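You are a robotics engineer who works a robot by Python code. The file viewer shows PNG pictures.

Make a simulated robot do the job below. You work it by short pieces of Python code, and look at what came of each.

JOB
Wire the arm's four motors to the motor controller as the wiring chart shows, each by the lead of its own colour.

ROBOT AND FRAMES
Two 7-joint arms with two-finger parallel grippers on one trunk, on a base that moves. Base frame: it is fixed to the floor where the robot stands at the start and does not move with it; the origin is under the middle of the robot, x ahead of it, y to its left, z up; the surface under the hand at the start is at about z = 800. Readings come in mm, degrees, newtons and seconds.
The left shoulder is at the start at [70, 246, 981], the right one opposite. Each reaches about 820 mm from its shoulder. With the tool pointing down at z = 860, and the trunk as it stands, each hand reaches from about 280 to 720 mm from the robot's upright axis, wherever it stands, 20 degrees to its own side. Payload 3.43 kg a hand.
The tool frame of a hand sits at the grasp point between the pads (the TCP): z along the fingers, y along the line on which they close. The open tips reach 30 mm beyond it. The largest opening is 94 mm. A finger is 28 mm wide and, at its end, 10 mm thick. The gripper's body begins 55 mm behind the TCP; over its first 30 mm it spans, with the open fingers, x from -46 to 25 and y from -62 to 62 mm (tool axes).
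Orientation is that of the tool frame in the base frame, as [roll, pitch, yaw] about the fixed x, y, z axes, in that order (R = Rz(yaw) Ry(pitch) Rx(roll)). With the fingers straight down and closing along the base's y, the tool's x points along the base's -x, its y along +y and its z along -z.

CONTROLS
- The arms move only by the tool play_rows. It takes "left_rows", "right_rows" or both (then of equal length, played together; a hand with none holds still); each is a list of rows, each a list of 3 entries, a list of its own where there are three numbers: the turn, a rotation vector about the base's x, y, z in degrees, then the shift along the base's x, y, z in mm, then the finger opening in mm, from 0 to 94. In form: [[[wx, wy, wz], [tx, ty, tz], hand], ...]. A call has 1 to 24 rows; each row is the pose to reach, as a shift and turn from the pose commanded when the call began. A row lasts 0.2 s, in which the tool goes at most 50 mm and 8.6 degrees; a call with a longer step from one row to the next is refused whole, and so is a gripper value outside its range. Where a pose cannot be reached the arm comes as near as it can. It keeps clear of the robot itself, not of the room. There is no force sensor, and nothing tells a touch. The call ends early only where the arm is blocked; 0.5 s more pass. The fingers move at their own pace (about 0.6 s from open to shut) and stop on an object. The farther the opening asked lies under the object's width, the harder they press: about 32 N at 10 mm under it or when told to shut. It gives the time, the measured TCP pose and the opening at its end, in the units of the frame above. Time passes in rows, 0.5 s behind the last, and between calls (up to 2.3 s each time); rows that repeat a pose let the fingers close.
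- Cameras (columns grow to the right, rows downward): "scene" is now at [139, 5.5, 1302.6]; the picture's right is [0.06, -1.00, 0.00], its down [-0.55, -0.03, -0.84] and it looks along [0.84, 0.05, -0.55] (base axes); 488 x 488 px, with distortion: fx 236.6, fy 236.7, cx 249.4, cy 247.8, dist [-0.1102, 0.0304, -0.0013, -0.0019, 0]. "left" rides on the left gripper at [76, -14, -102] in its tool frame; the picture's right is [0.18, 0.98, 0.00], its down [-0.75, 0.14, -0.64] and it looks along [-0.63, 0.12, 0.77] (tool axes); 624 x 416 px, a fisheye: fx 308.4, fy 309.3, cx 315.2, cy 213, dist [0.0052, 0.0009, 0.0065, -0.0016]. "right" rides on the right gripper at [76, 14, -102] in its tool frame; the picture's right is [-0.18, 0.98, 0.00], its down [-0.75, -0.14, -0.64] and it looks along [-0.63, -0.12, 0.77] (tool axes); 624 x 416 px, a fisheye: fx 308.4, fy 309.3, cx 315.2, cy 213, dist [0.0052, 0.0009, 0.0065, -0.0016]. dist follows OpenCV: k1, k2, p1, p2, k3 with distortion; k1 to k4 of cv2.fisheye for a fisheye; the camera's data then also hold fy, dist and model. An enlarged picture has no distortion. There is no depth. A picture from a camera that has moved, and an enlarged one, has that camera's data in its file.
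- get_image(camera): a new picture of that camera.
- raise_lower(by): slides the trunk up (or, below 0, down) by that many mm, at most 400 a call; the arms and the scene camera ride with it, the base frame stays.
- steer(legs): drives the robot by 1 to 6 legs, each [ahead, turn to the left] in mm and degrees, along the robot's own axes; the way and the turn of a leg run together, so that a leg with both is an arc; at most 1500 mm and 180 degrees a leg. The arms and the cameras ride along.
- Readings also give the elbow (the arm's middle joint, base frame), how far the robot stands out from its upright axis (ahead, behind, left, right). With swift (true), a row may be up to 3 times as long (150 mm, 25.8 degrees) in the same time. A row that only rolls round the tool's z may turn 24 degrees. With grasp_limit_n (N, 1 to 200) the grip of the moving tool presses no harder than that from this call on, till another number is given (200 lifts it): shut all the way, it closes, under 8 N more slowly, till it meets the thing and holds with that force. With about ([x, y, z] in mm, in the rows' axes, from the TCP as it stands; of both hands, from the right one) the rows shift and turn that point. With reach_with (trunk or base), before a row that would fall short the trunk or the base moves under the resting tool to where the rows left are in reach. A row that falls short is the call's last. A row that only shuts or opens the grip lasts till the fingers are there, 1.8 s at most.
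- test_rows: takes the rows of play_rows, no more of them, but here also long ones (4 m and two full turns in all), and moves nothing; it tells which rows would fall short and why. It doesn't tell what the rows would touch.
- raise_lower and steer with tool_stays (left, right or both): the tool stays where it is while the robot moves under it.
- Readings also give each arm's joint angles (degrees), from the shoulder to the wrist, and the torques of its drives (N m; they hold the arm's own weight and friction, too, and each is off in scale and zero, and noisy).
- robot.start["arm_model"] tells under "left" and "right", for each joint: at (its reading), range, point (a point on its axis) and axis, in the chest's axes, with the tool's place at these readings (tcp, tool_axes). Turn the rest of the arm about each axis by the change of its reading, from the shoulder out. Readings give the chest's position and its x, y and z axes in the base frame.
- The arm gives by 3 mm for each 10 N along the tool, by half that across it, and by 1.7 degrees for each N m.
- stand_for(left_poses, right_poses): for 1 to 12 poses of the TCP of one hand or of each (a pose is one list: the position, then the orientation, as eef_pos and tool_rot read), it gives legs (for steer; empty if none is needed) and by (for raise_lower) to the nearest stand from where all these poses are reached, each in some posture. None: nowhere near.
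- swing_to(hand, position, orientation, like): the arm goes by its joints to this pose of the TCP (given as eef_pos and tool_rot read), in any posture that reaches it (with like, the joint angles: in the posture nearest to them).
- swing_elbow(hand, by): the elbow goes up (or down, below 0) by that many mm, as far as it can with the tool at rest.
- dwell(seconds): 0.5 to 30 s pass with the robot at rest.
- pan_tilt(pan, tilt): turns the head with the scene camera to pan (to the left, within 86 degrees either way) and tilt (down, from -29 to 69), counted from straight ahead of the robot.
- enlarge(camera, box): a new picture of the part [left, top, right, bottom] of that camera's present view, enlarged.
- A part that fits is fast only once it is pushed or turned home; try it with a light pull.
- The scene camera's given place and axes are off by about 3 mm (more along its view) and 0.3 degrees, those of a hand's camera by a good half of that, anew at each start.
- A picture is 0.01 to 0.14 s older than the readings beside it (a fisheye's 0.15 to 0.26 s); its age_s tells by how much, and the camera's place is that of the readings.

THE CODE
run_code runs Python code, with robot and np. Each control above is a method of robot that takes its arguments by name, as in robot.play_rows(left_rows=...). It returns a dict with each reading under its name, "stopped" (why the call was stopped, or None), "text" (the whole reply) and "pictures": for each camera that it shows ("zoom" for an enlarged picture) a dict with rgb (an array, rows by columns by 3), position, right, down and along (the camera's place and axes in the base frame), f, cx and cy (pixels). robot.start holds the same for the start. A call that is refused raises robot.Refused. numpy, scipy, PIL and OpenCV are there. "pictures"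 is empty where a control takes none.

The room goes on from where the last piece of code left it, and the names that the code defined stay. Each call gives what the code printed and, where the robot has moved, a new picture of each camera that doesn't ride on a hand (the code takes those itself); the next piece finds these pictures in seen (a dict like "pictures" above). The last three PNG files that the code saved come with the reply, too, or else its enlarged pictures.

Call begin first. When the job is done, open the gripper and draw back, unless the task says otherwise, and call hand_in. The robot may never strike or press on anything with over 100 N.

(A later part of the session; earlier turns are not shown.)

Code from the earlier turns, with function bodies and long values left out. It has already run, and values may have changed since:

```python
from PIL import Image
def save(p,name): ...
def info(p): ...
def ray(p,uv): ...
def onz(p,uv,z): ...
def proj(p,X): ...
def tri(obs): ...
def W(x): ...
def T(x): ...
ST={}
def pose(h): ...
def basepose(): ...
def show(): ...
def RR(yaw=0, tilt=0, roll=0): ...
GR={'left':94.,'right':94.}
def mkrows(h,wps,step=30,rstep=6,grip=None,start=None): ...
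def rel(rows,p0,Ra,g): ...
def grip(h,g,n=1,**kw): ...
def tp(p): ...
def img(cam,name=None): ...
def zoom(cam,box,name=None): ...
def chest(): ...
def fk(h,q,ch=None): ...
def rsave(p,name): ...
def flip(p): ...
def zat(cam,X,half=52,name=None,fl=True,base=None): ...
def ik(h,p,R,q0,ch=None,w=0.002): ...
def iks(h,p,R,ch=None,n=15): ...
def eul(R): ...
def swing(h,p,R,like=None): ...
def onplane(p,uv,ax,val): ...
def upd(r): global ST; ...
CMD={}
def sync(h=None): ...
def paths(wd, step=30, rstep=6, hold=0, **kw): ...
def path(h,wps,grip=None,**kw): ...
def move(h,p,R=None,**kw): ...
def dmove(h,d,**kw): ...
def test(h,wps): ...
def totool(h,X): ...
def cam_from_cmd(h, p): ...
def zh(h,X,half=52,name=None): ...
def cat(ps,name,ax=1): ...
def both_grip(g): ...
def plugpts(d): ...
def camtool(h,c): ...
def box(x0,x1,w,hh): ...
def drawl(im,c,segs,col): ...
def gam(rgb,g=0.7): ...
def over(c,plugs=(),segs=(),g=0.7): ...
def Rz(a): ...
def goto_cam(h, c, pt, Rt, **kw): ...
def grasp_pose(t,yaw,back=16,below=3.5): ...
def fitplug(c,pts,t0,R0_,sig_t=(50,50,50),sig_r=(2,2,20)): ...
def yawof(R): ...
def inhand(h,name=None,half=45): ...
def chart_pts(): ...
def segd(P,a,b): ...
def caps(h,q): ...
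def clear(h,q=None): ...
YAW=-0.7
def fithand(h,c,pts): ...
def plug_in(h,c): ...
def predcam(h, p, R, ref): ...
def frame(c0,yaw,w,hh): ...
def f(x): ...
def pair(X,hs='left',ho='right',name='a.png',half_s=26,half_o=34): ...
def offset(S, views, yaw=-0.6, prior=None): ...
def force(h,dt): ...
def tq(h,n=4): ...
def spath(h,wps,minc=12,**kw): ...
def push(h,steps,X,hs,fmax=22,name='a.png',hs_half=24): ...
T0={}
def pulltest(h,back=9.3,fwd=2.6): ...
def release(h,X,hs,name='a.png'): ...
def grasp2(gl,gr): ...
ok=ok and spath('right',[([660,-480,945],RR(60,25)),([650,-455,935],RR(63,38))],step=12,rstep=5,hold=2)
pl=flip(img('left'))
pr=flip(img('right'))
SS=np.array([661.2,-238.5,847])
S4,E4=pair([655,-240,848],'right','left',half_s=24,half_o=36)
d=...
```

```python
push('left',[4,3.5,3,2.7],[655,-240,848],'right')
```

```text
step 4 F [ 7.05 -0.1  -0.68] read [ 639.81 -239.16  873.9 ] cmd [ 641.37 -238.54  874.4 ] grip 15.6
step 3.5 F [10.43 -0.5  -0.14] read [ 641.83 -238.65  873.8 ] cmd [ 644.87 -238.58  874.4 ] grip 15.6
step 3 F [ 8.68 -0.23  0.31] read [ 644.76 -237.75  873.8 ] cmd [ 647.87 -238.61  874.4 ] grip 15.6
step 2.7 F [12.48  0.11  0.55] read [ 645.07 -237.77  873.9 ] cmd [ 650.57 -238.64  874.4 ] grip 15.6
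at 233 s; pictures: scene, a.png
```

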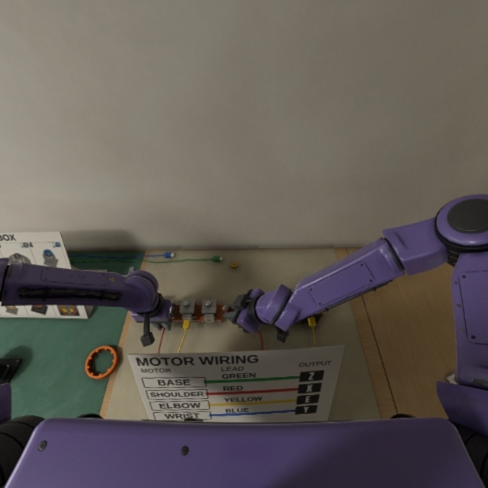

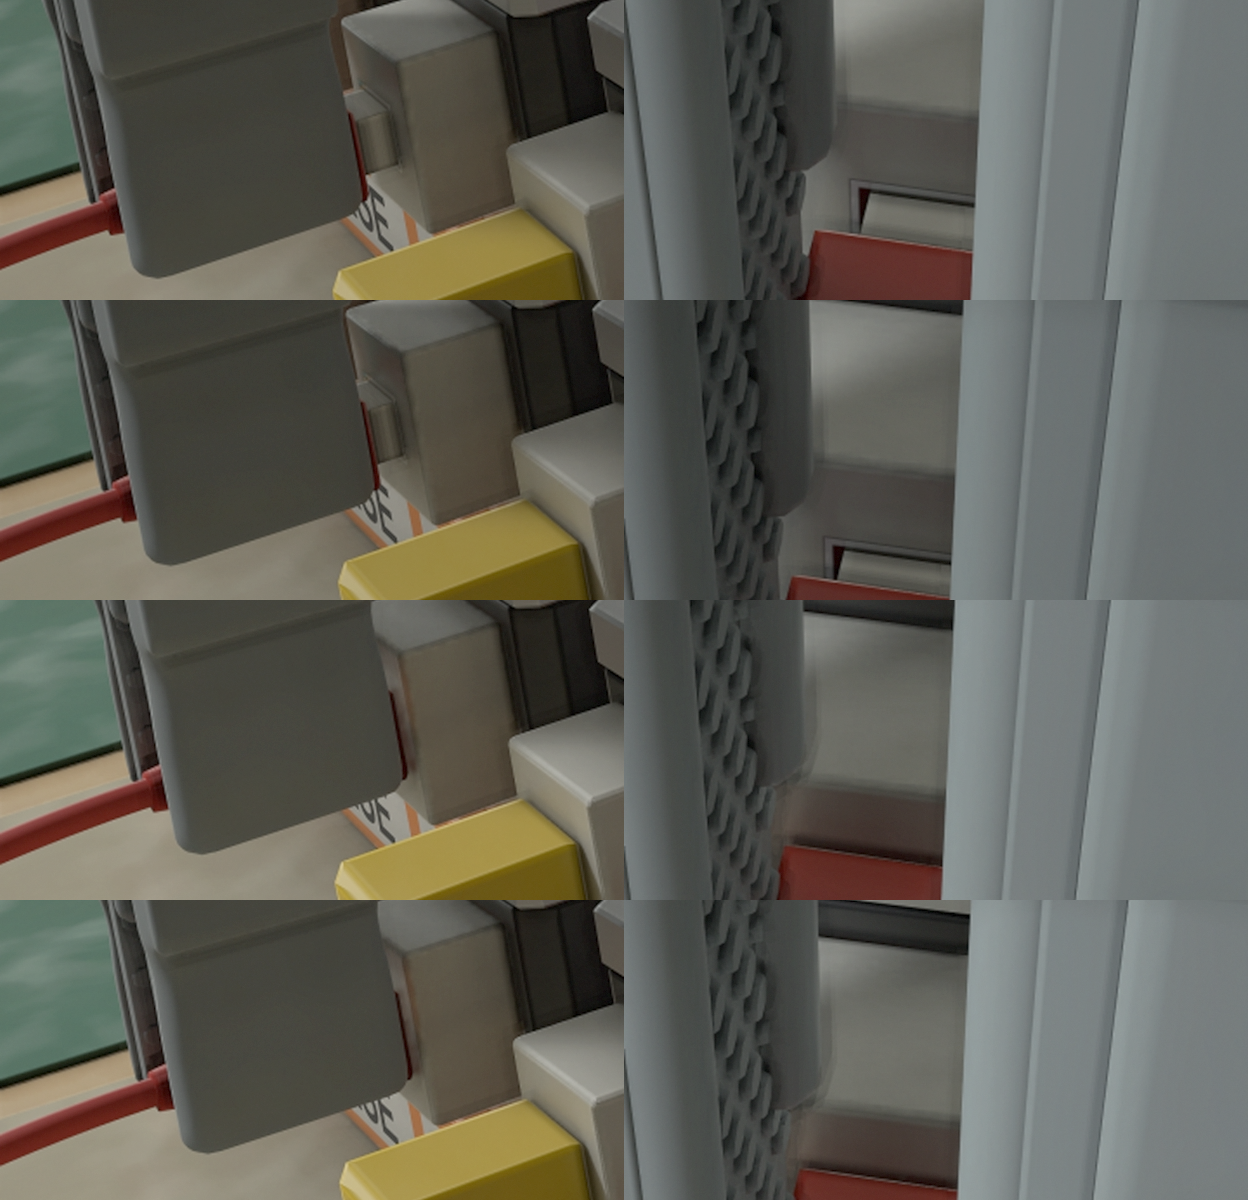

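```python
if pulltest('left',9.8,3.0):
    release('left',[650,-238,847],'right',name='b.png')
    ok=spath('right',[([660,-480,945],RR(58,22)),([660,-510,950],RR(35,5)),([640,-524,935],RR(YAW)),([624,-524,905],RR(YAW)),([624,-524,873],RR(YAW))],step=12,rstep=5,hold=1)
    ok=ok and spath('left',[([655,-238,945],RR(-20,0)),([655,-255,945],RR(-52,15)),([645,-290,935],RR(-63,38))],step=12,rstep=5,hold=2)
    S4,E4=pair([652,-522,849],'left','right',half_s=28,half_o=45)
```

```text
pull F [-4.49  1.79  3.41] moved [-0.5   0.09 -0.3 ]
neutral F [0.28 0.73 0.92] cmd [ 643.77 -238.57  874.4 ]
('chart', {'upper': 181, 'fore': 95, 'wrist': 88, 'body': 118, 'cam': 39}, 'gear', 239)
[ 660. -480.  945.] ('chart', {'upper': 200, 'fore': 77, 'wrist': 73, 'body': 80, 'cam': 63}, 'gear', 517) [129.7, -1.7, 34.6, 120.0, -102.9, -13.9, 69.7]
[ 660. -510.  950.] ('chart', {'upper': 201, 'fore': 108, 'wrist': 93, 'body': 96, 'cam': 44}, 'gear', 512) [129.0, -0.8, 37.5, 114.5, -52.7, -35.3, 54.3]
[ 640. -524.  935.] ('chart', {'upper': 201, 'fore': 95, 'wrist': 82, 'body': 108, 'cam': 29}, 'gear', 509) [132.0, -8.2, 32.9, 115.1, -38.1, -31.2, 78.3]
[ 624. -524.  905.] ('chart', {'upper': 198, 'fore': 69, 'wrist': 65, 'body': 105, 'cam': 28}, 'gear', 509) [129.6, -12.9, 30.9, 115.8, -42.6, -24.8, 81.8]
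[ 624. -524.  873.] ('chart', {'upper': 191, 'fore': 61, 'wrist': 64, 'body': 121, 'cam': 44}, 'gear', 506) [124.6, -16.1, 28.0, 112.8, -46.8, -21.2, 84.0]
[ 655. -238.  945.] ('chart', {'upper': 183, 'fore': 115, 'wrist': 101, 'body': 111, 'cam': 50}, 'gear', 234) [122.4, 59.7, 34.2, 128.2, -74.7, -69.6, 62.4]
[ 655. -255.  945.] ('chart', {'upper': 185, 'fore': 89, 'wrist': 81, 'body': 82, 'cam': 80}, 'gear', 245) [120.3, 71.7, 34.7, 133.7, -89.6, -58.5, 27.1]
[ 645. -290.  935.] ('chart', {'upper': 186, 'fore': 58, 'wrist': 56, 'body': 73, 'cam': 90}, 'gear', 253) [113.4, 82.1, 32.0, 134.7, -99.4, -30.0, -2.1]
at 253 s; pictures: scene, b.png, a.png
```

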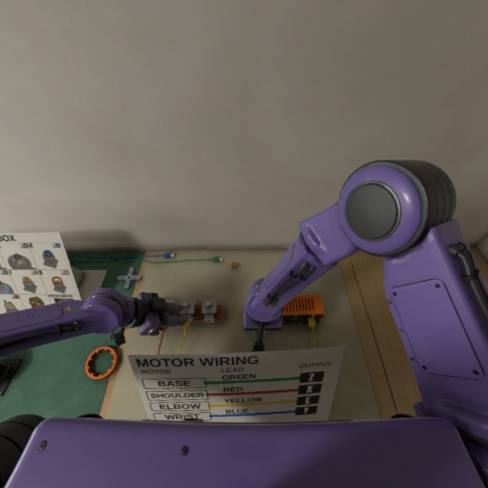

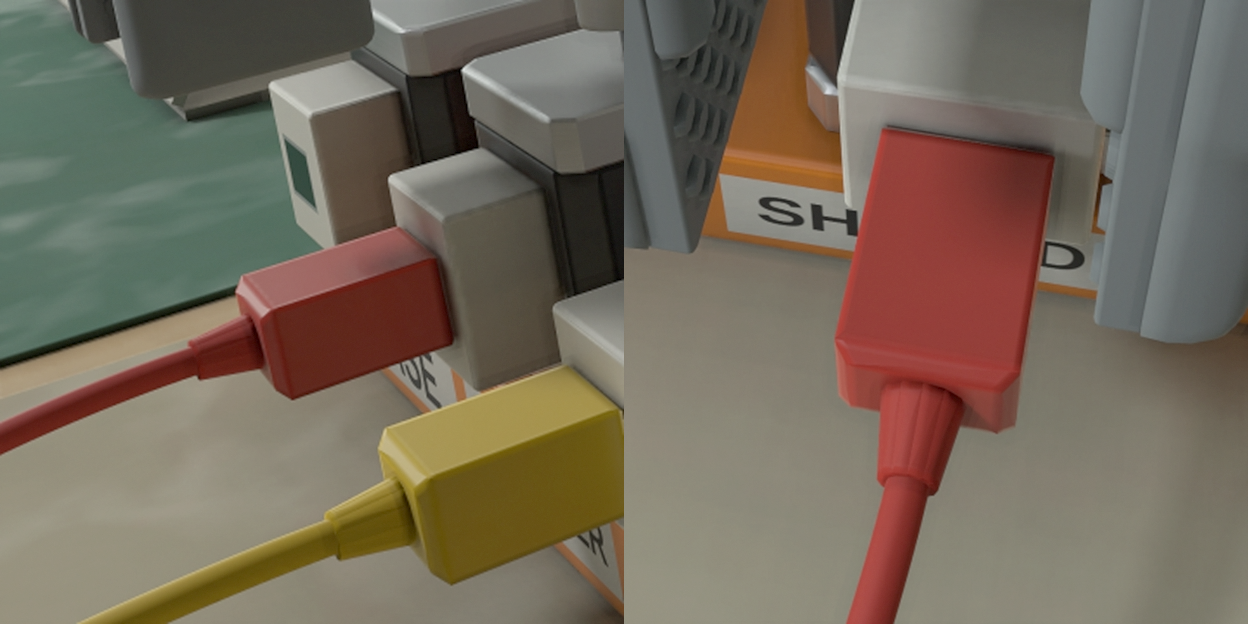

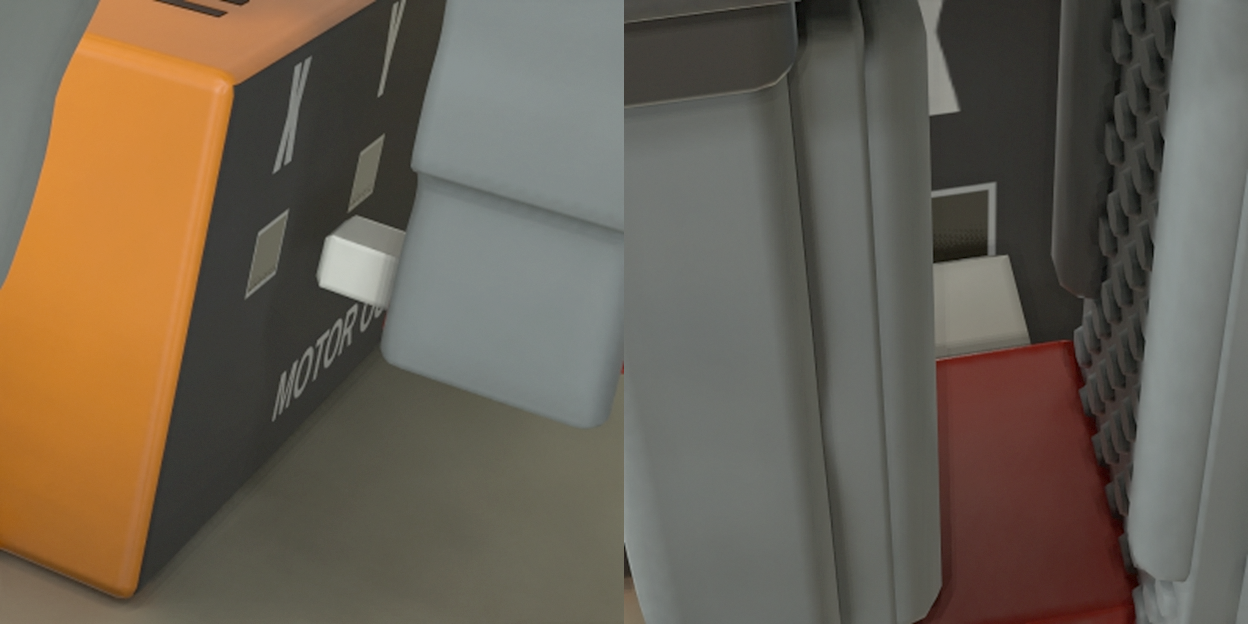

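```python
SX=np.array([661,-524.3,846.5])
d=offset(SX,[(S4,{'TL':(258,232),'TR':(289,209),'BL':(244,299),'BR':(277,273)},{'TL':(325,234),'TR':(356,213),'BL':(315,287)}),(E4,{'TR':(373,182)},{'TR':(384,255)})])
if abs(d[1])<4 and abs(d[2])<5:
    dmove('right',np.array([-2.5,0,0])-d,step=3,hold=2)
S4,E4=pair([656,-522,849],'left','right',half_s=24,half_o=36)
```

```text
offset [-9.24 -0.11  3.38] dp [-2.   -4.06  6.05 -3.18  0.67  3.71] rms 1.49
at 254 s; pictures: scene, a.png
```

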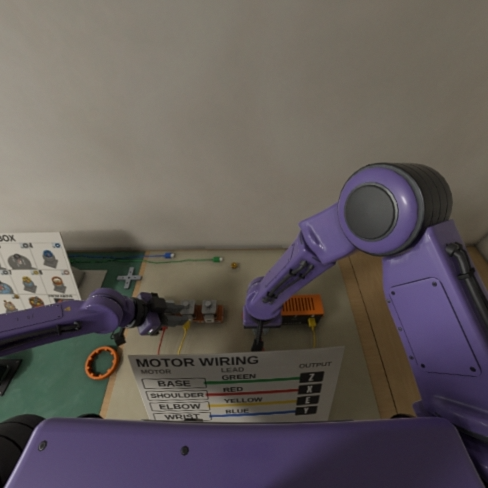

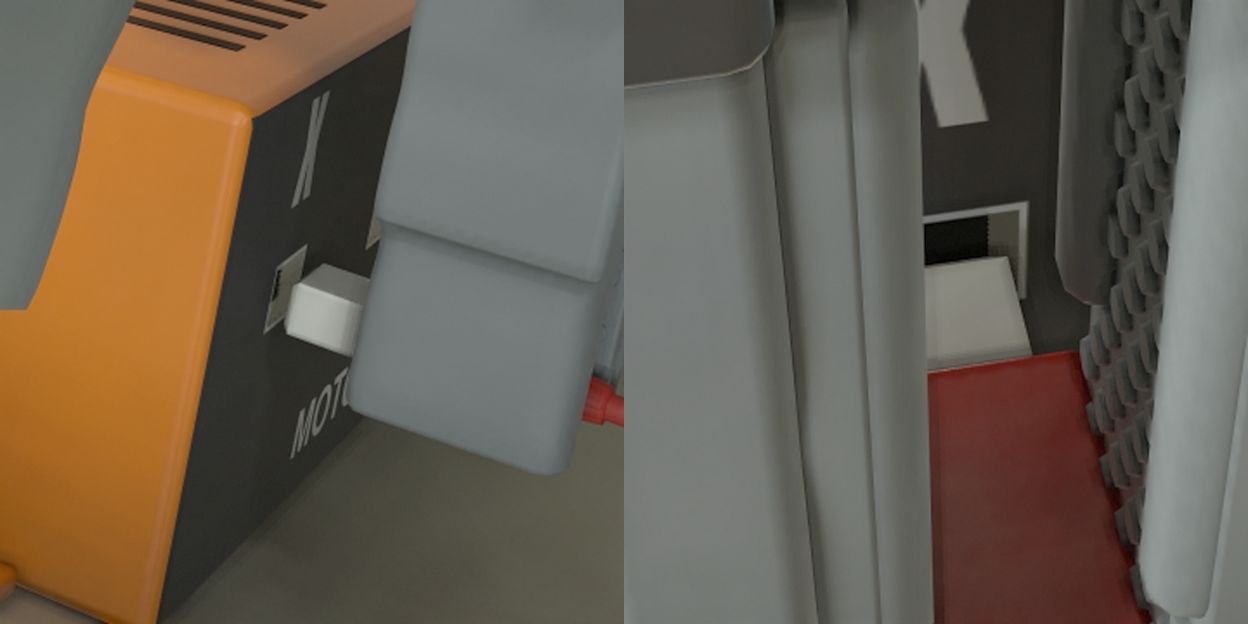

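```python
d=offset(SX,[(S4,{'TL':(276,267),'TR':(307,244),'BL':(262,334)},{'TL':(294,284),'TR':(324,263),'BL':(283,334)}),(E4,{'TR':(404,201),'BR':(402,298)},{'TR':(384,255)})])
dmove('right',np.array([-2.1,0,0.0])-d,step=2,hold=2);T0['right']=tq('right')
push('right',[1,2,3],[656,-522,849],'left',fmax=12)
```

```text
offset [-3.19  0.93 -0.47] dp [-0.3  -5.13  1.62  1.99 -0.82 -1.75] rms 1.16
step 1 F [ 0.35 -0.16  0.13] read [ 634.28 -523.61  868.6 ] cmd [ 632.83 -524.82  870.1 ] grip 15.8
step 2 F [ 1.16 -1.    1.39] read [ 635.96 -522.86  868.8 ] cmd [ 634.83 -524.84  870.1 ] grip 15.8
step 3 F [ 4.22 -0.47  1.97] read [ 636.58 -523.75  869.6 ] cmd [ 637.83 -524.88  870.1 ] grip 15.8
at 261 s; pictures: scene, a.png
```

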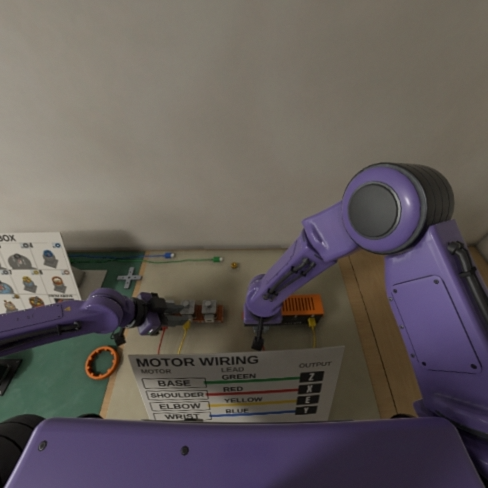

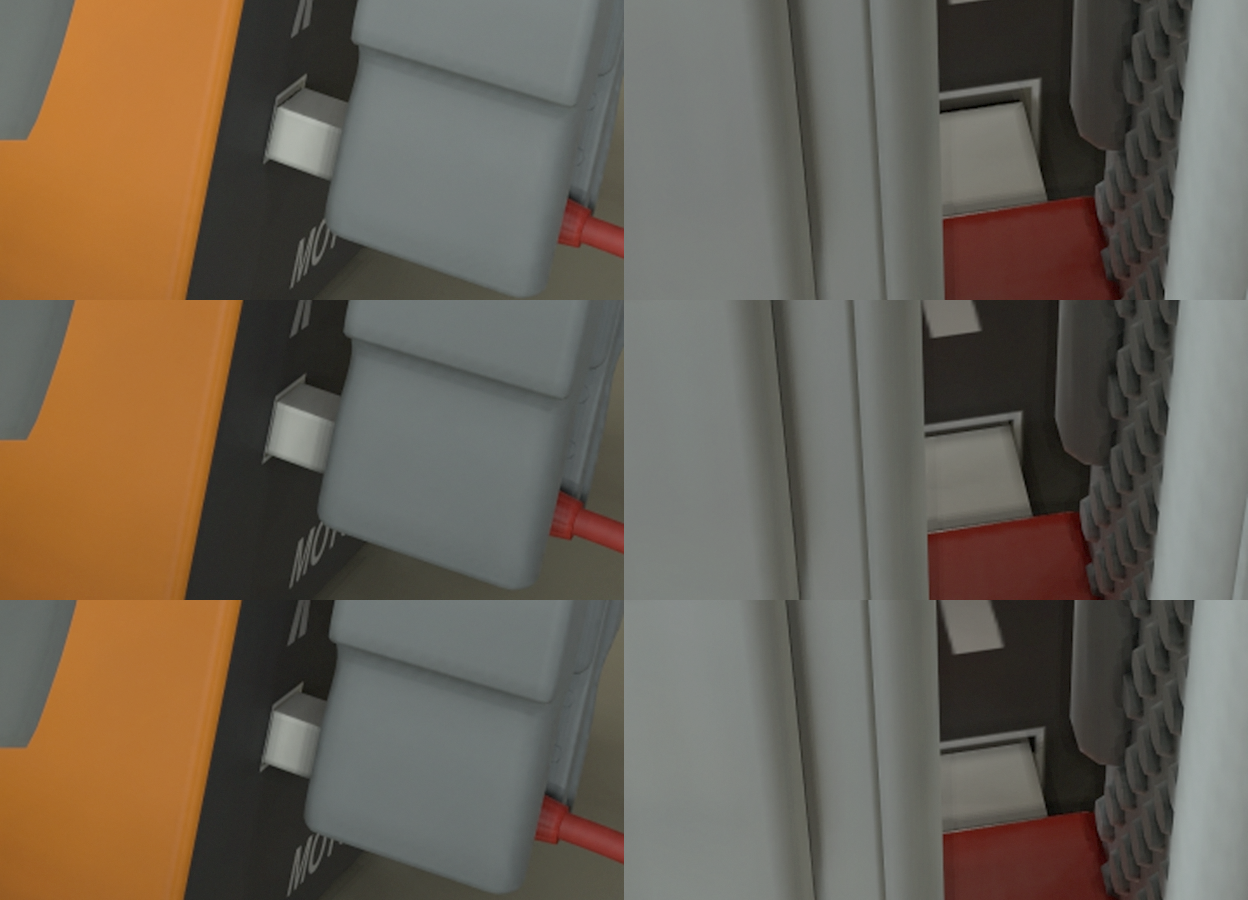

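```python
push('right',[4,3.5,3,2.7],[656,-522,849],'left')
```

```text
step 4 F [ 6.86 -0.37  5.01] read [ 639.65 -523.87  870.  ] cmd [ 641.83 -524.92  870.1 ] grip 15.8
step 3.5 F [12.81  0.33  4.58] read [ 640.2  -523.54  870.2 ] cmd [ 645.33 -524.95  870.1 ] grip 15.8
step 3 F [10.38 -0.03  4.35] read [ 644.67 -522.81  871.  ] cmd [ 648.33 -524.99  870.1 ] grip 15.8
step 2.7 F [14.42  0.28  7.68] read [ 645.23 -523.03  870.4 ] cmd [ 651.03 -525.01  870.1 ] grip 15.8
at 269 s; pictures: scene, a.png
```

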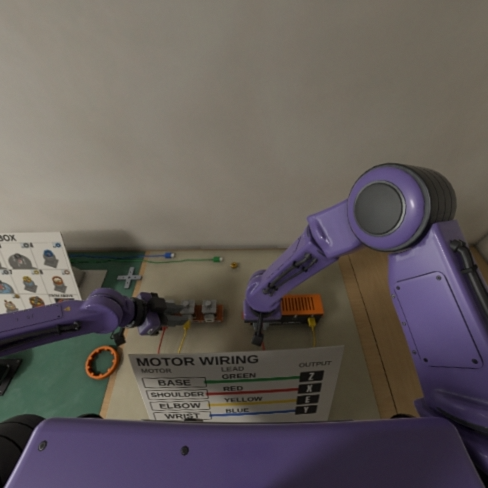

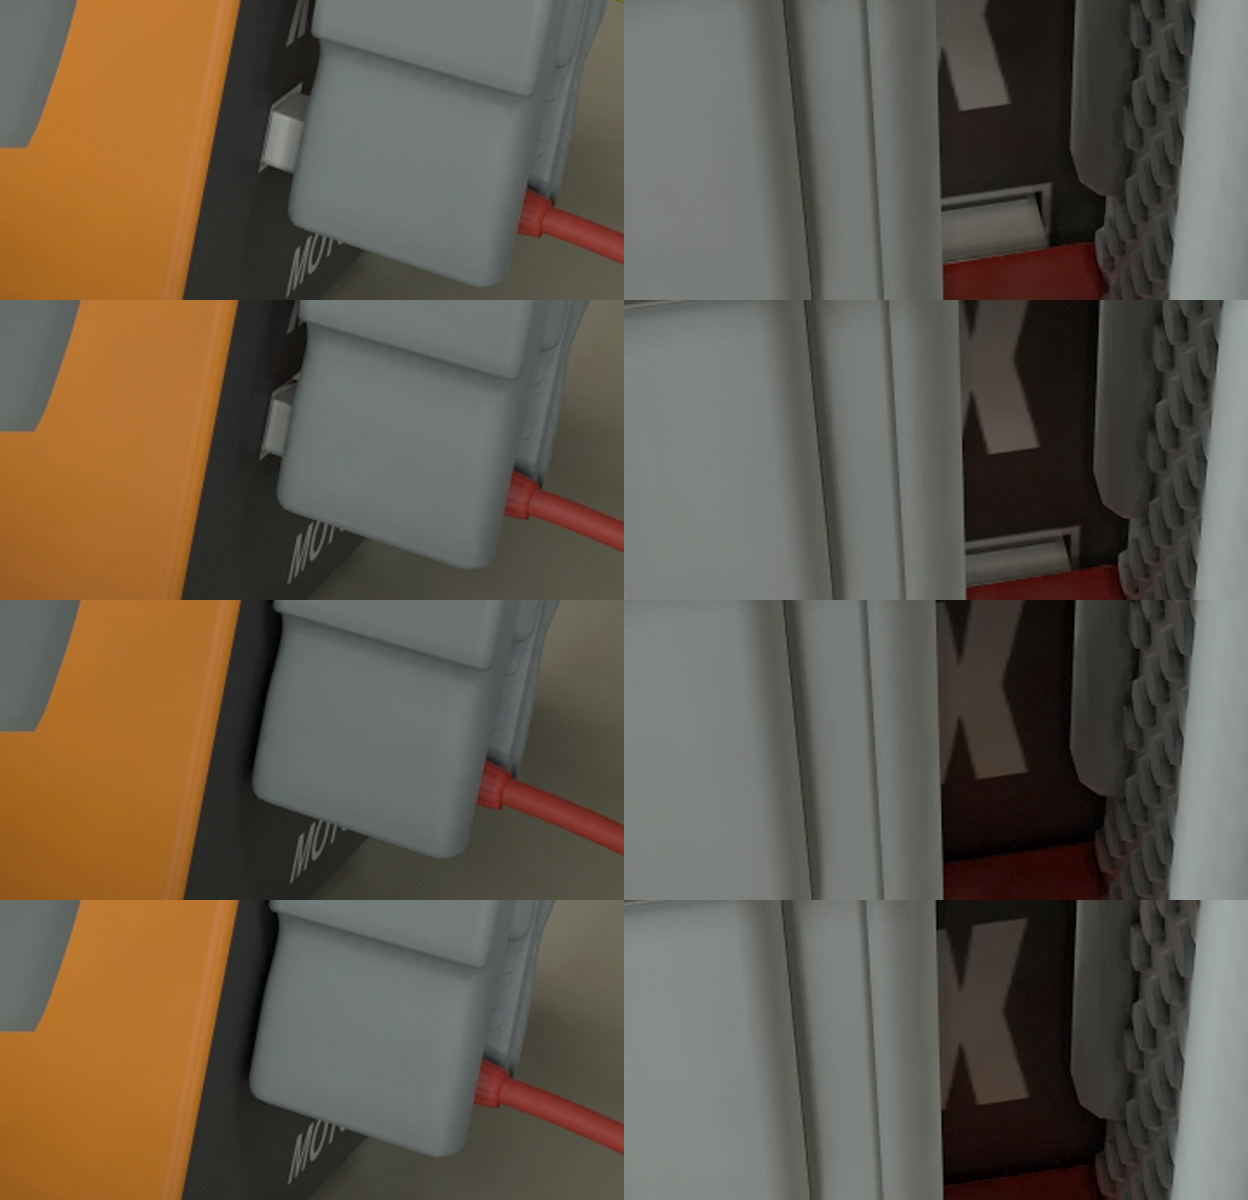

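```python
if pulltest('right',10.0,3.0):
    release('right',[650,-524,847],'left',name='b.png')
    ok=spath('right',[([680,-540,990],RR(0)),([800,-480,1020],RR(45,0))],step=20,rstep=5,hold=1)
    ok=ok and spath('left',[([670,-260,970],RR(-45,10)),([720,-230,1020],RR(0,0)),([830,-120,1020],RR(60,10))],step=20,rstep=5,hold=2)
    pl=flip(img('left'));pr=flip(img('right'));cat([over(pl),over(pr)],'a.png')
```

```text
pull F [-4.   -0.46  0.07] moved [-0.5   0.09 -0.4 ]
neutral F [0.65 0.42 0.35] cmd [ 644.03 -524.94  870.1 ]
('chart', {'upper': 198, 'fore': 89, 'wrist': 81, 'body': 113, 'cam': 35}, 'gear', 507)
[ 680. -540.  990.] ('chart', {'upper': 203, 'fore': 156, 'wrist': 124, 'body': 139, 'cam': 71}, 'gear', 521) [134.6, 2.3, 35.6, 112.1, -33.4, -44.5, 73.7]
[ 800. -480. 1020.] ('chart', {'upper': 182, 'fore': 237, 'wrist': 250, 'body': 237, 'cam': 209}, 'gear', 464) [114.6, 1.0, 50.0, 75.5, -31.0, -74.5, 30.0]
[ 670. -260.  970.] ('chart', {'upper': 184, 'fore': 119, 'wrist': 104, 'body': 98, 'cam': 74}, 'gear', 251) [122.3, 65.4, 38.8, 131.4, -80.1, -65.8, 37.3]
[ 720. -230. 1020.] ('chart', {'upper': 186, 'fore': 203, 'wrist': 178, 'body': 190, 'cam': 126}, 'gear', 221) [130.2, 54.9, 37.9, 117.4, -55.5, -77.2, 72.8]
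[ 830. -120. 1020.] ('chart', {'upper': 185, 'fore': 266, 'wrist': 293, 'body': 288, 'cam': 271}, 'gear', 127) [128.3, 45.8, 29.2, 91.8, -52.8, -72.0, 111.3]
at 288 s; pictures: scene, b.png, a.png
```

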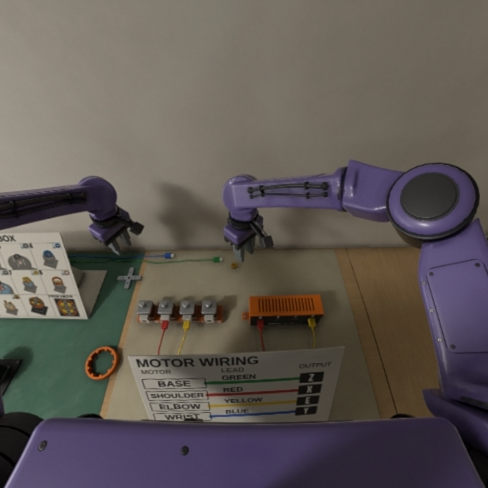

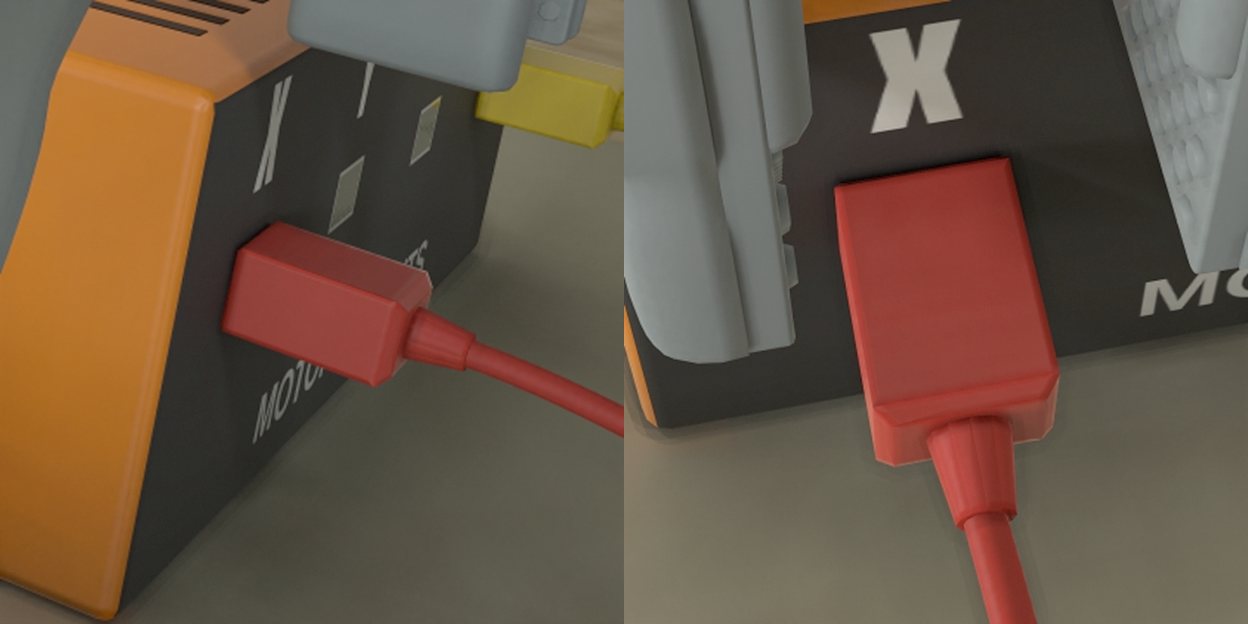

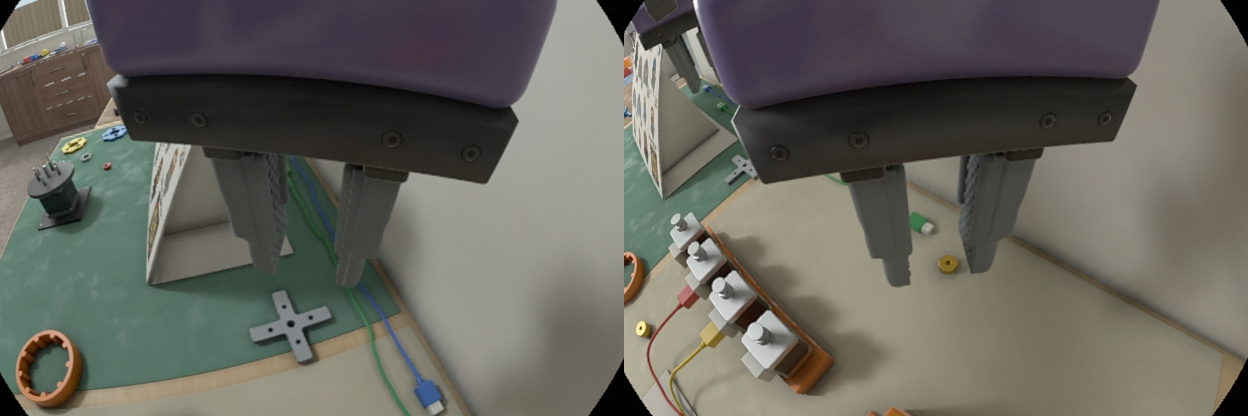

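```python
from scipy.ndimage import gaussian_filter,map_coordinates
paths({'left':[([780,-230,1020],RR(0,40))],'right':[([780,-520,1020],RR(0,40))]},step=20,hold=2)
def avg(cam,n=3):
    ps=[img(cam) for i in range(n)];q=dict(ps[0]);q['rgb']=np.mean([p['rgb'] for p in ps],0);return q
wl=avg('left');wr=avg('right');ws=avg('scene')
def ortho(c,u,vs,zs):
    V,Z=np.meshgrid(vs,zs);P=np.stack([np.full(V.size,u),V.ravel(),Z.ravel()],1);uv=proj(c,P)
    g=c['rgb'].astype(float).mean(2);return map_coordinates(g,[uv[:,1],uv[:,0]],order=1).reshape(V.shape)
vs=np.arange(-150,-620,-1.5);zs=np.arange(1100,800,-1.5)
ims=[ortho(c,975,vs,zs) for c in(wl,wr,ws)]
def nrm(a): 
    b=np.log(a+1);b=gaussian_filter(b,1.5)-gaussian_filter(b,12);return b
Image.fromarray(np.vstack([np.hstack([np.clip(a*1.4,0,255) for a in ims]),np.hstack([np.clip(128+nrm(a)*4000,0,255) for a in ims])]).astype(np.uint8)).save('a.png')
```

```text
at 291 s; pictures: scene, a.png
```

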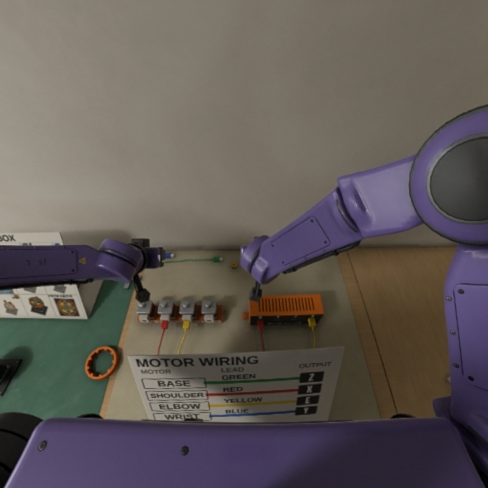

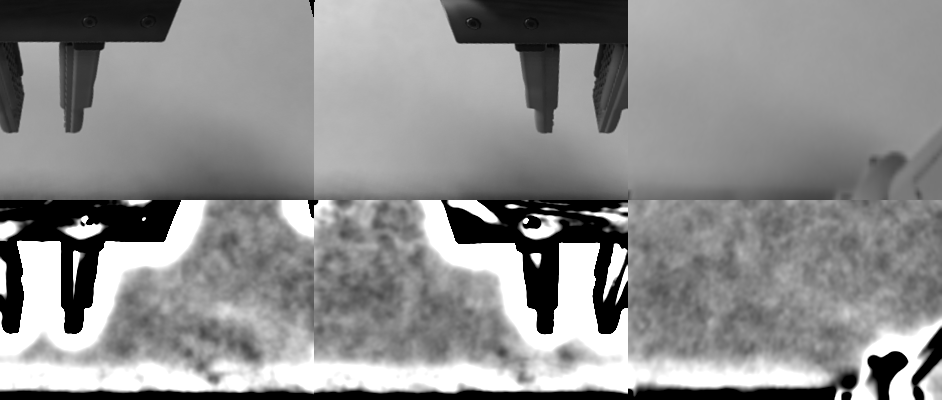

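```python
vs=np.arange(-325,-435,-1.);zs=np.arange(1010,830,-1.)
def nrm2(a):
    b=np.log(a+1);b=gaussian_filter(b,1.2)-gaussian_filter(b,6);b=b[8:-8,8:-8];return (b-b.mean())/b.std()
for u in range(950,1040,4):
    a=nrm2(ortho(wl,u,vs,zs));best=[]
    for dz in(-8,-6,-4,-2,0,2,4): best.append((nrm2(ortho(wr,u,vs,zs+dz))*a).mean())
    print(u,np.round(best,2))
```

```text
950 [0.27 0.25 0.25 0.25 0.27 0.3  0.32]
954 [0.14 0.16 0.21 0.26 0.3  0.32 0.31]
958 [0.1  0.15 0.22 0.27 0.31 0.33 0.32]
962 [0.16 0.21 0.25 0.27 0.28 0.29 0.3 ]
966 [0.25 0.29 0.31 0.31 0.3  0.28 0.28]
970 [0.35 0.38 0.4  0.4  0.38 0.34 0.29]
974 [0.35 0.42 0.48 0.5  0.48 0.41 0.32]
978 [0.28 0.36 0.44 0.48 0.47 0.4  0.32]
982 [0.21 0.27 0.32 0.34 0.32 0.27 0.21]
986 [0.2  0.23 0.23 0.22 0.19 0.14 0.1 ]
990 [0.2  0.19 0.17 0.13 0.09 0.06 0.03]
994 [ 0.16  0.14  0.11  0.07  0.04  0.01 -0.02]
998 [ 0.12  0.11  0.1   0.05 -0.   -0.04 -0.06]
1002 [ 0.09  0.09  0.09  0.05 -0.02 -0.05 -0.06]
1006 [ 0.06  0.05  0.04  0.01 -0.02 -0.04 -0.04]
1010 [ 0.04  0.02 -0.01 -0.03 -0.04 -0.05 -0.04]
1014 [ 0.04  0.03  0.   -0.02 -0.04 -0.05 -0.04]
1018 [ 0.04  0.03  0.02 -0.   -0.01 -0.02 -0.02]
1022 [ 0.01  0.01  0.   -0.    0.01  0.02  0.03]
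1026 [-0.02 -0.01 -0.02 -0.01  0.01  0.03  0.04]
1030 [-0.06 -0.04 -0.03 -0.02 -0.02 -0.02 -0.01]
1034 [-0.05 -0.04 -0.03 -0.03 -0.05 -0.06 -0.04]
1038 [-0.03 -0.03 -0.03 -0.03 -0.04 -0.04 -0.02]
at 291 s; pictures: none, as the robot has not moved
```

```python
def wallc(h,p=None,R=None):
    if p is None: p,R=CMD[h]
    P=[p+R@np.array(a,float) for a in [(x,y,z) for x in(-46,25) for y in(-62,62) for z in(-55,-85)]+[(x,y,-190) for x,y in((55,0),(-55,0),(0,55),(0,-55),(40,40),(40,-40),(-40,40),(-40,-40))]+[(98,y,-105) for y in(-36,36)]]
    return 975-max(a[0] for a in P)
ok=spath('right',[([730,-700,1060],RR(-20,10)),([720,-800,1060],RR(-45,0))],step=25)
GR['left']=28
Rg=RR(-90,0,12);print(Rg[:,2],wallc('left',np.array([907,-365,834]),Rg))
ok=spath('left',[([820,-290,1000],RR(-45,10,5)),([890,-360,930],Rg),([898,-362,880],Rg)],step=20,hold=2);print(wallc('left'))
cl=zh('left',[912,-377,810],55);pl=flip(img('left'));save(over(cl),'a.png');save(over(pl),'b.png')
```

```text
[ 730. -700. 1060.] ('chart', {'upper': 206, 'fore': 213, 'wrist': 178, 'body': 184, 'cam': 134}, 'gear', 675) [148.5, 27.4, 22.9, 119.3, -47.2, -52.2, 84.8]
[ 720. -800. 1060.] ('chart', {'upper': 206, 'fore': 255, 'wrist': 215, 'body': 218, 'cam': 175}, 'gear', 767) [153.1, 38.6, 10.4, 113.6, -34.5, -62.6, 88.5]
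[ 0.21  0.   -0.98] 18.789991749480805
[ 820. -290. 1000.] ('chart', {'upper': 182, 'fore': 229, 'wrist': 251, 'body': 244, 'cam': 210}, 'gear', 262) [122.5, 35.3, 38.4, 100.0, -57.4, -56.1, 20.3]
[ 890. -360.  930.] ('chart', {'upper': 147, 'fore': 202, 'wrist': 300, 'body': 304, 'cam': 325}, 'gear', 282) [101.8, 18.0, 48.3, 73.0, -59.6, -59.2, -22.8]
[ 898. -362.  880.] ('chart', {'upper': 127, 'fore': 175, 'wrist': 301, 'body': 323, 'cam': 339}, 'gear', 273) [94.5, 14.7, 47.8, 65.7, -62.4, -55.1, -25.1]
27.789991749480805
at 300 s; pictures: scene, a.png, b.png
```

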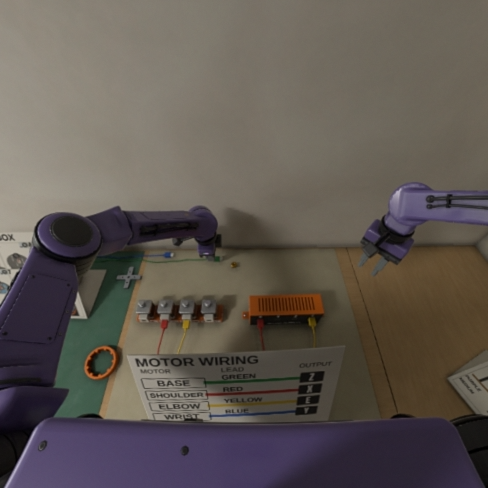

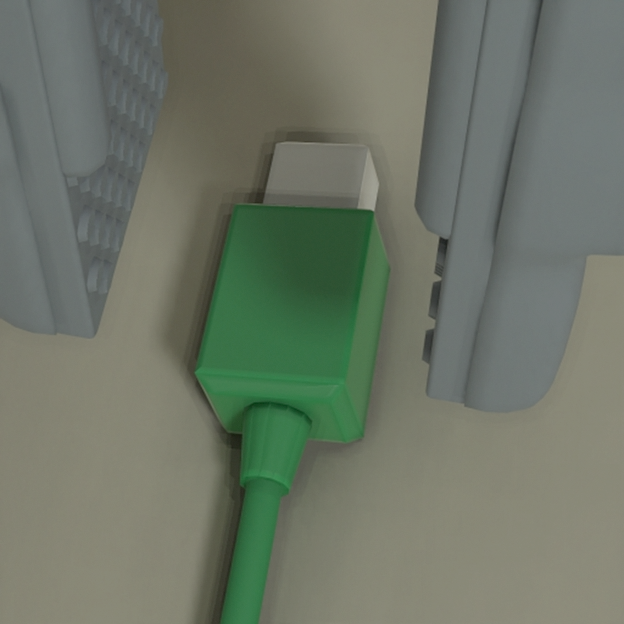

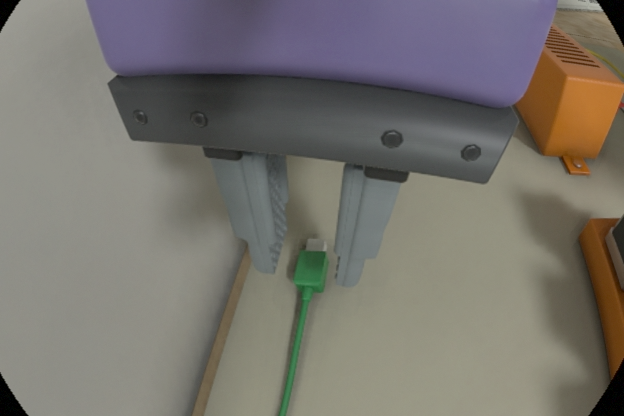

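```python
tl,Rl=fitplug(cl,{'FL':(234,204),'FR':(375,209),'RL':(195,372),'RR':(346,382),'tL':(276,141),'tR':(368,145),'bRL':(224,431),'bRR':(361,443)},np.array([912,-386,808.]),Rz(-90),sig_t=(30,30,2))
def roll_grasp(t,yaw,roll,back=13,dz=-1.0):
    R=RR(yaw,0,roll);tip=t+Rz(yaw)@np.array([-back,0,dz]);return tip-R[:,2]*30,R
g=goto_cam('left',cl,*roll_grasp(tl,yawof(Rl),10));print(g[0],wallc('left',*g))
grip('left',25,n=2)
move('left',g[0]-g[1][:,2]*14,g[1],step=8,hold=2)
cl=zh('left',tl+[0,10,0],55);save(over(cl,[(tl,Rl)]),'a.png');print(camtool('left',cl)[0]-roll_grasp(tl,yawof(Rl),10)[0])
```

```text
fit [ 913.93 -386.32  807.13] [  0.66   2.59 -88.94] rms 0.45
[ 908.74 -372.71  839.51] 13.909729531389758
[-1.36  1.19 17.34]
at 302 s; pictures: scene, a.png
```

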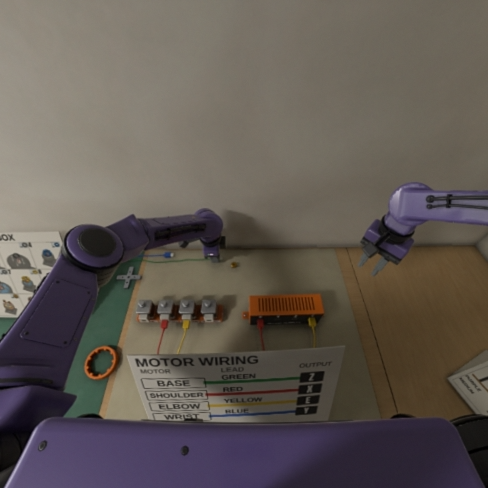

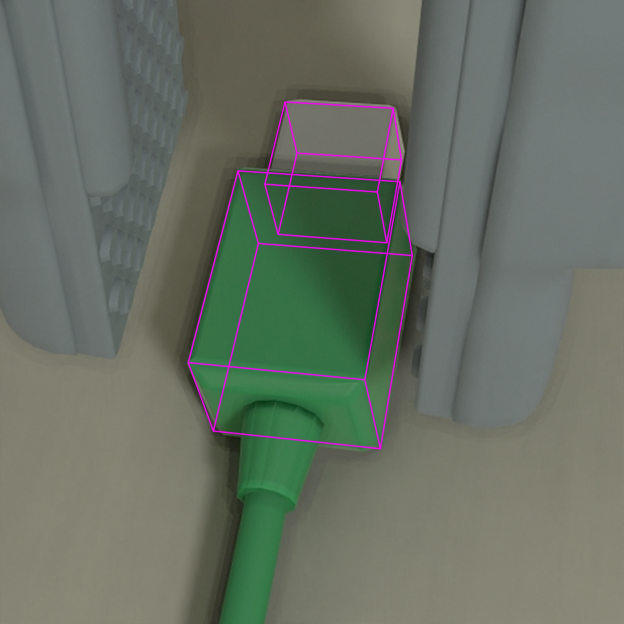

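```python
g=goto_cam('left',cl,*roll_grasp(tl,yawof(Rl),10));g[0][2]=837.3;print(g[0])
move('left',*g,step=4,hold=2)
print(grip('left',0,n=6,grasp_limit_n=32))
move('left',CMD['left'][0]+[-8,0,30],step=8,hold=2)
cl=inhand('left',half=55);save(over(cl),'a.png');print(ST['left_grip_width'])
```

```text
[ 907.67 -373.94  837.3 ]
16.5
16.3
at 307 s; pictures: scene, a.png
```

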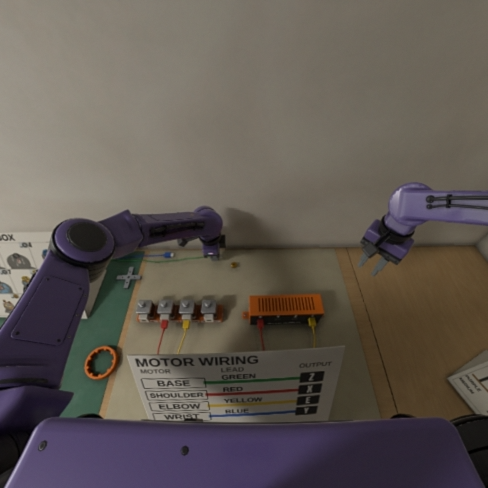

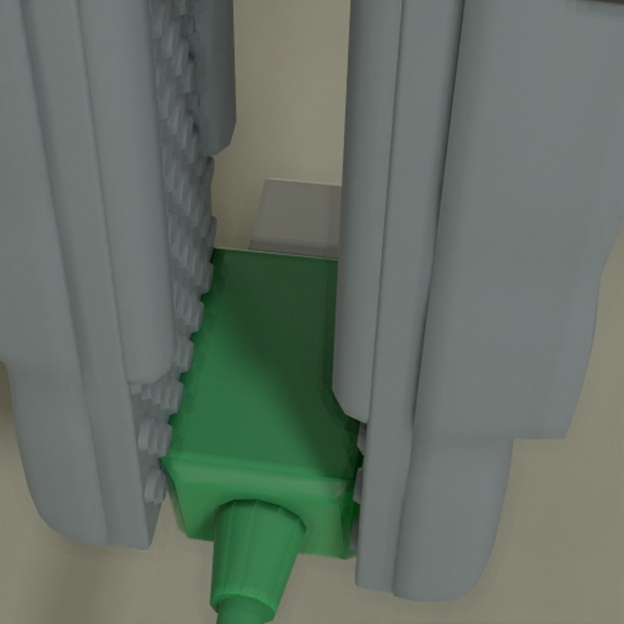

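```python
ok=spath('left',[([895,-385,940],RR(-90,0,10)),([885,-480,950],RR(-90,0,10)),([800,-555,940],RR(-92,0,4))],step=12,hold=1)
z3=zoom('scene',[60,215,300,335],'c.png')
pl=flip(img('left'));save(over(pl),'b.png')
```

```text
[ 895. -385.  940.] ('chart', {'upper': 143, 'fore': 199, 'wrist': 311, 'body': 308, 'cam': 331}, 'gear', 294) [99.0, 15.0, 53.2, 67.8, -57.6, -65.5, -22.1]
[ 885. -480.  950.] ('chart', {'upper': 137, 'fore': 192, 'wrist': 302, 'body': 297, 'cam': 321}, 'gear', 341) [97.8, 0.7, 53.6, 57.9, -52.0, -69.0, -17.1]
[ 800. -555.  940.] ('chart', {'upper': 142, 'fore': 188, 'wrist': 230, 'body': 218, 'cam': 246}, 'gear', 376) [99.2, -6.3, 54.6, 65.1, -48.2, -71.0, -6.8]
at 313 s; pictures: scene, c.png, b.png
```

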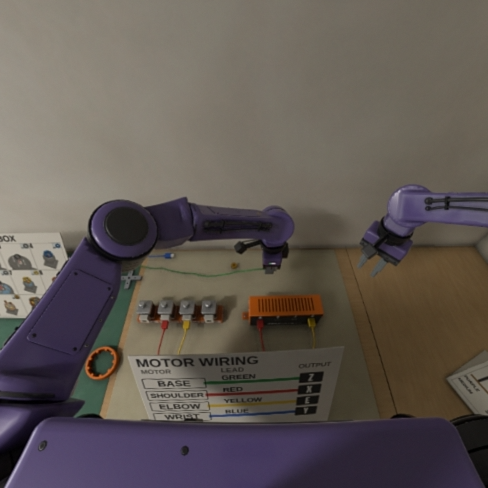

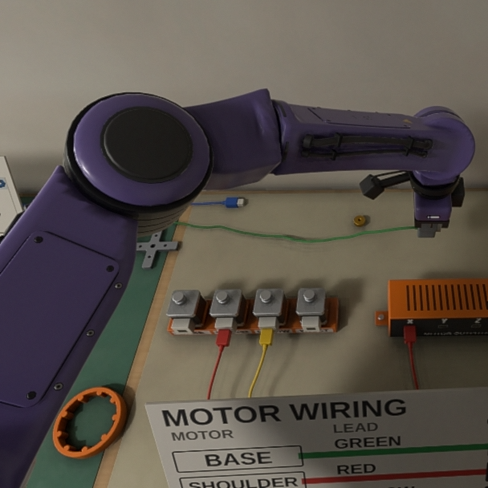

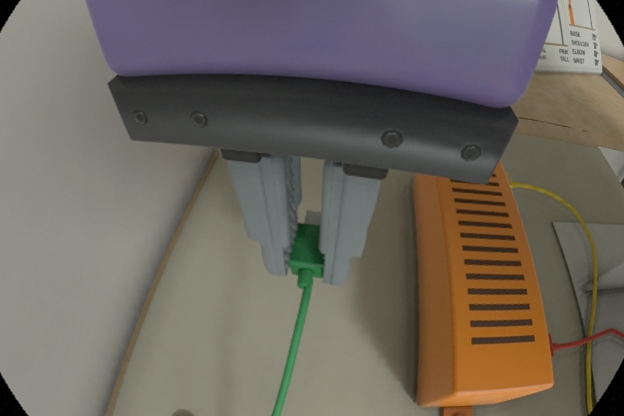

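```python
ok=spath('left',[([802,-562,860],RR(-92,0,5)),([802,-563,838.0],RR(-92,0,5))],step=10,hold=2)
if ok:
    grip('left',28,n=2);dmove('left',[0,0,45],step=12,hold=1)
    cl=zh('left',[805,-570,810],55);save(over(cl),'a.png')
    ok=spath('left',[([800,-480,980],RR(-70,0,0)),([800,-280,1020],RR(10,0,0)),([820,-180,1000],RR(75,0,0))],step=25,hold=2)
    pl=flip(img('left'));save(over(pl),'b.png')
    z3=zoom('scene',[60,215,300,335],'c.png')
```

```text
[ 802. -562.  860.] ('chart', {'upper': 108, 'fore': 138, 'wrist': 225, 'body': 245, 'cam': 263}, 'gear', 375) [87.5, -11.7, 50.6, 53.7, -54.3, -65.1, -10.3]
[ 802. -563.  838.] ('chart', {'upper': 96, 'fore': 122, 'wrist': 228, 'body': 257, 'cam': 270}, 'gear', 379) [83.8, -13.5, 49.4, 48.9, -54.6, -64.0, -12.3]
[ 800. -480.  980.] ('chart', {'upper': 161, 'fore': 223, 'wrist': 243, 'body': 224, 'cam': 228}, 'gear', 353) [108.3, 6.0, 52.2, 78.0, -41.5, -72.1, 9.9]
[ 800. -280. 1020.] ('chart', {'upper': 186, 'fore': 254, 'wrist': 254, 'body': 263, 'cam': 203}, 'gear', 252) [131.0, 24.8, 27.1, 97.2, -32.2, -60.4, 63.7]
[ 820. -180. 1000.] ('chart', {'upper': 186, 'fore': 265, 'wrist': 278, 'body': 259, 'cam': 287}, 'gear', 172) [132.4, 22.7, 9.5, 90.8, -17.4, -53.7, 103.5]
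at 327 s; pictures: scene, a.png, b.png, c.png
```

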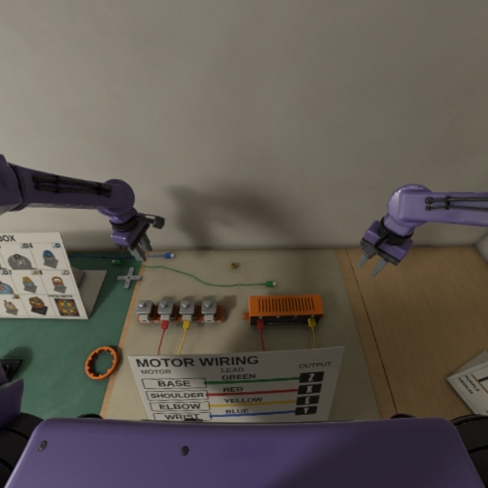

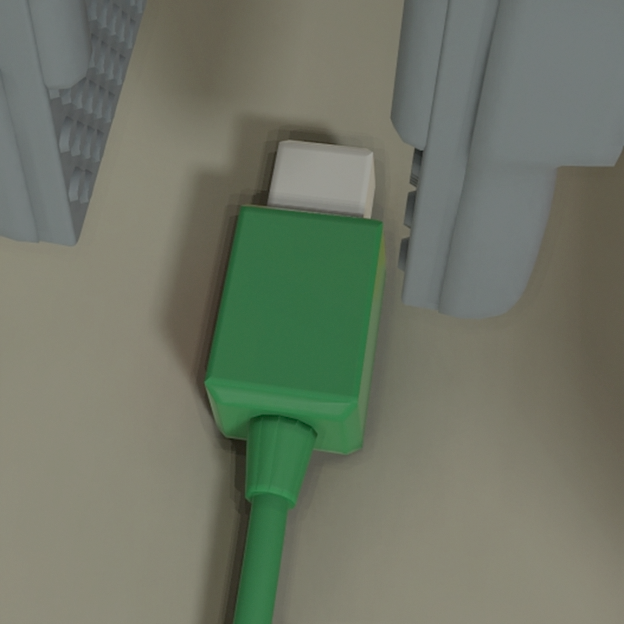

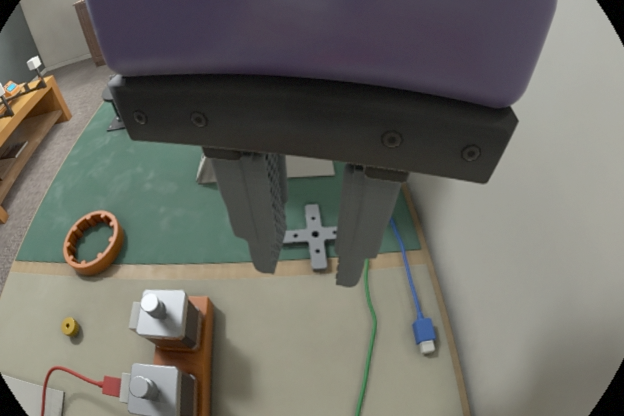

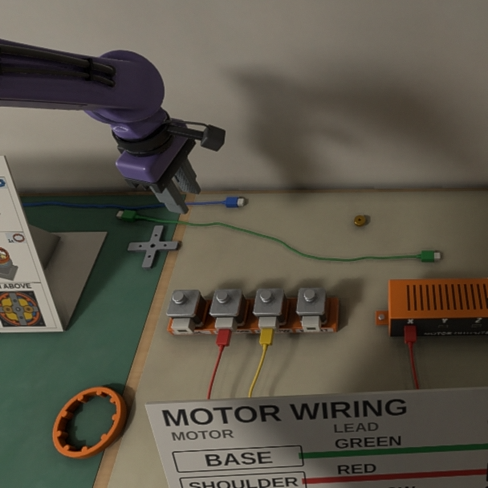

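```python
GR['right']=28
ok=spath('right',[([790,-640,1000],RR(-80,0)),([804,-562,880],RR(-92,0))],step=25,hold=3)
cr=zh('right',[804,-568,808],52);save(over(cr),'a.png')
print(onz(z3,(127,215),812),onz(z3,(158,226),808),onz(z3,(158,221),805),onz(z3,(360,220),812))
```

```text
[ 790. -640. 1000.] ('chart', {'upper': 203, 'fore': 236, 'wrist': 233, 'body': 210, 'cam': 256}, 'gear', 574) [130.9, 7.5, 22.1, 94.1, -17.3, -51.7, 124.4]
[ 804. -562.  880.] ('chart', {'upper': 168, 'fore': 184, 'wrist': 242, 'body': 242, 'cam': 272}, 'gear', 497) [110.6, -8.5, 20.1, 76.2, -15.3, -44.0, 138.3]
[906.88  15.6  812.  ] [882.31 -49.61 808.  ] [895.97 -44.51 805.  ] [ 883.14 -437.36  812.  ]
at 331 s; pictures: scene, a.png
```

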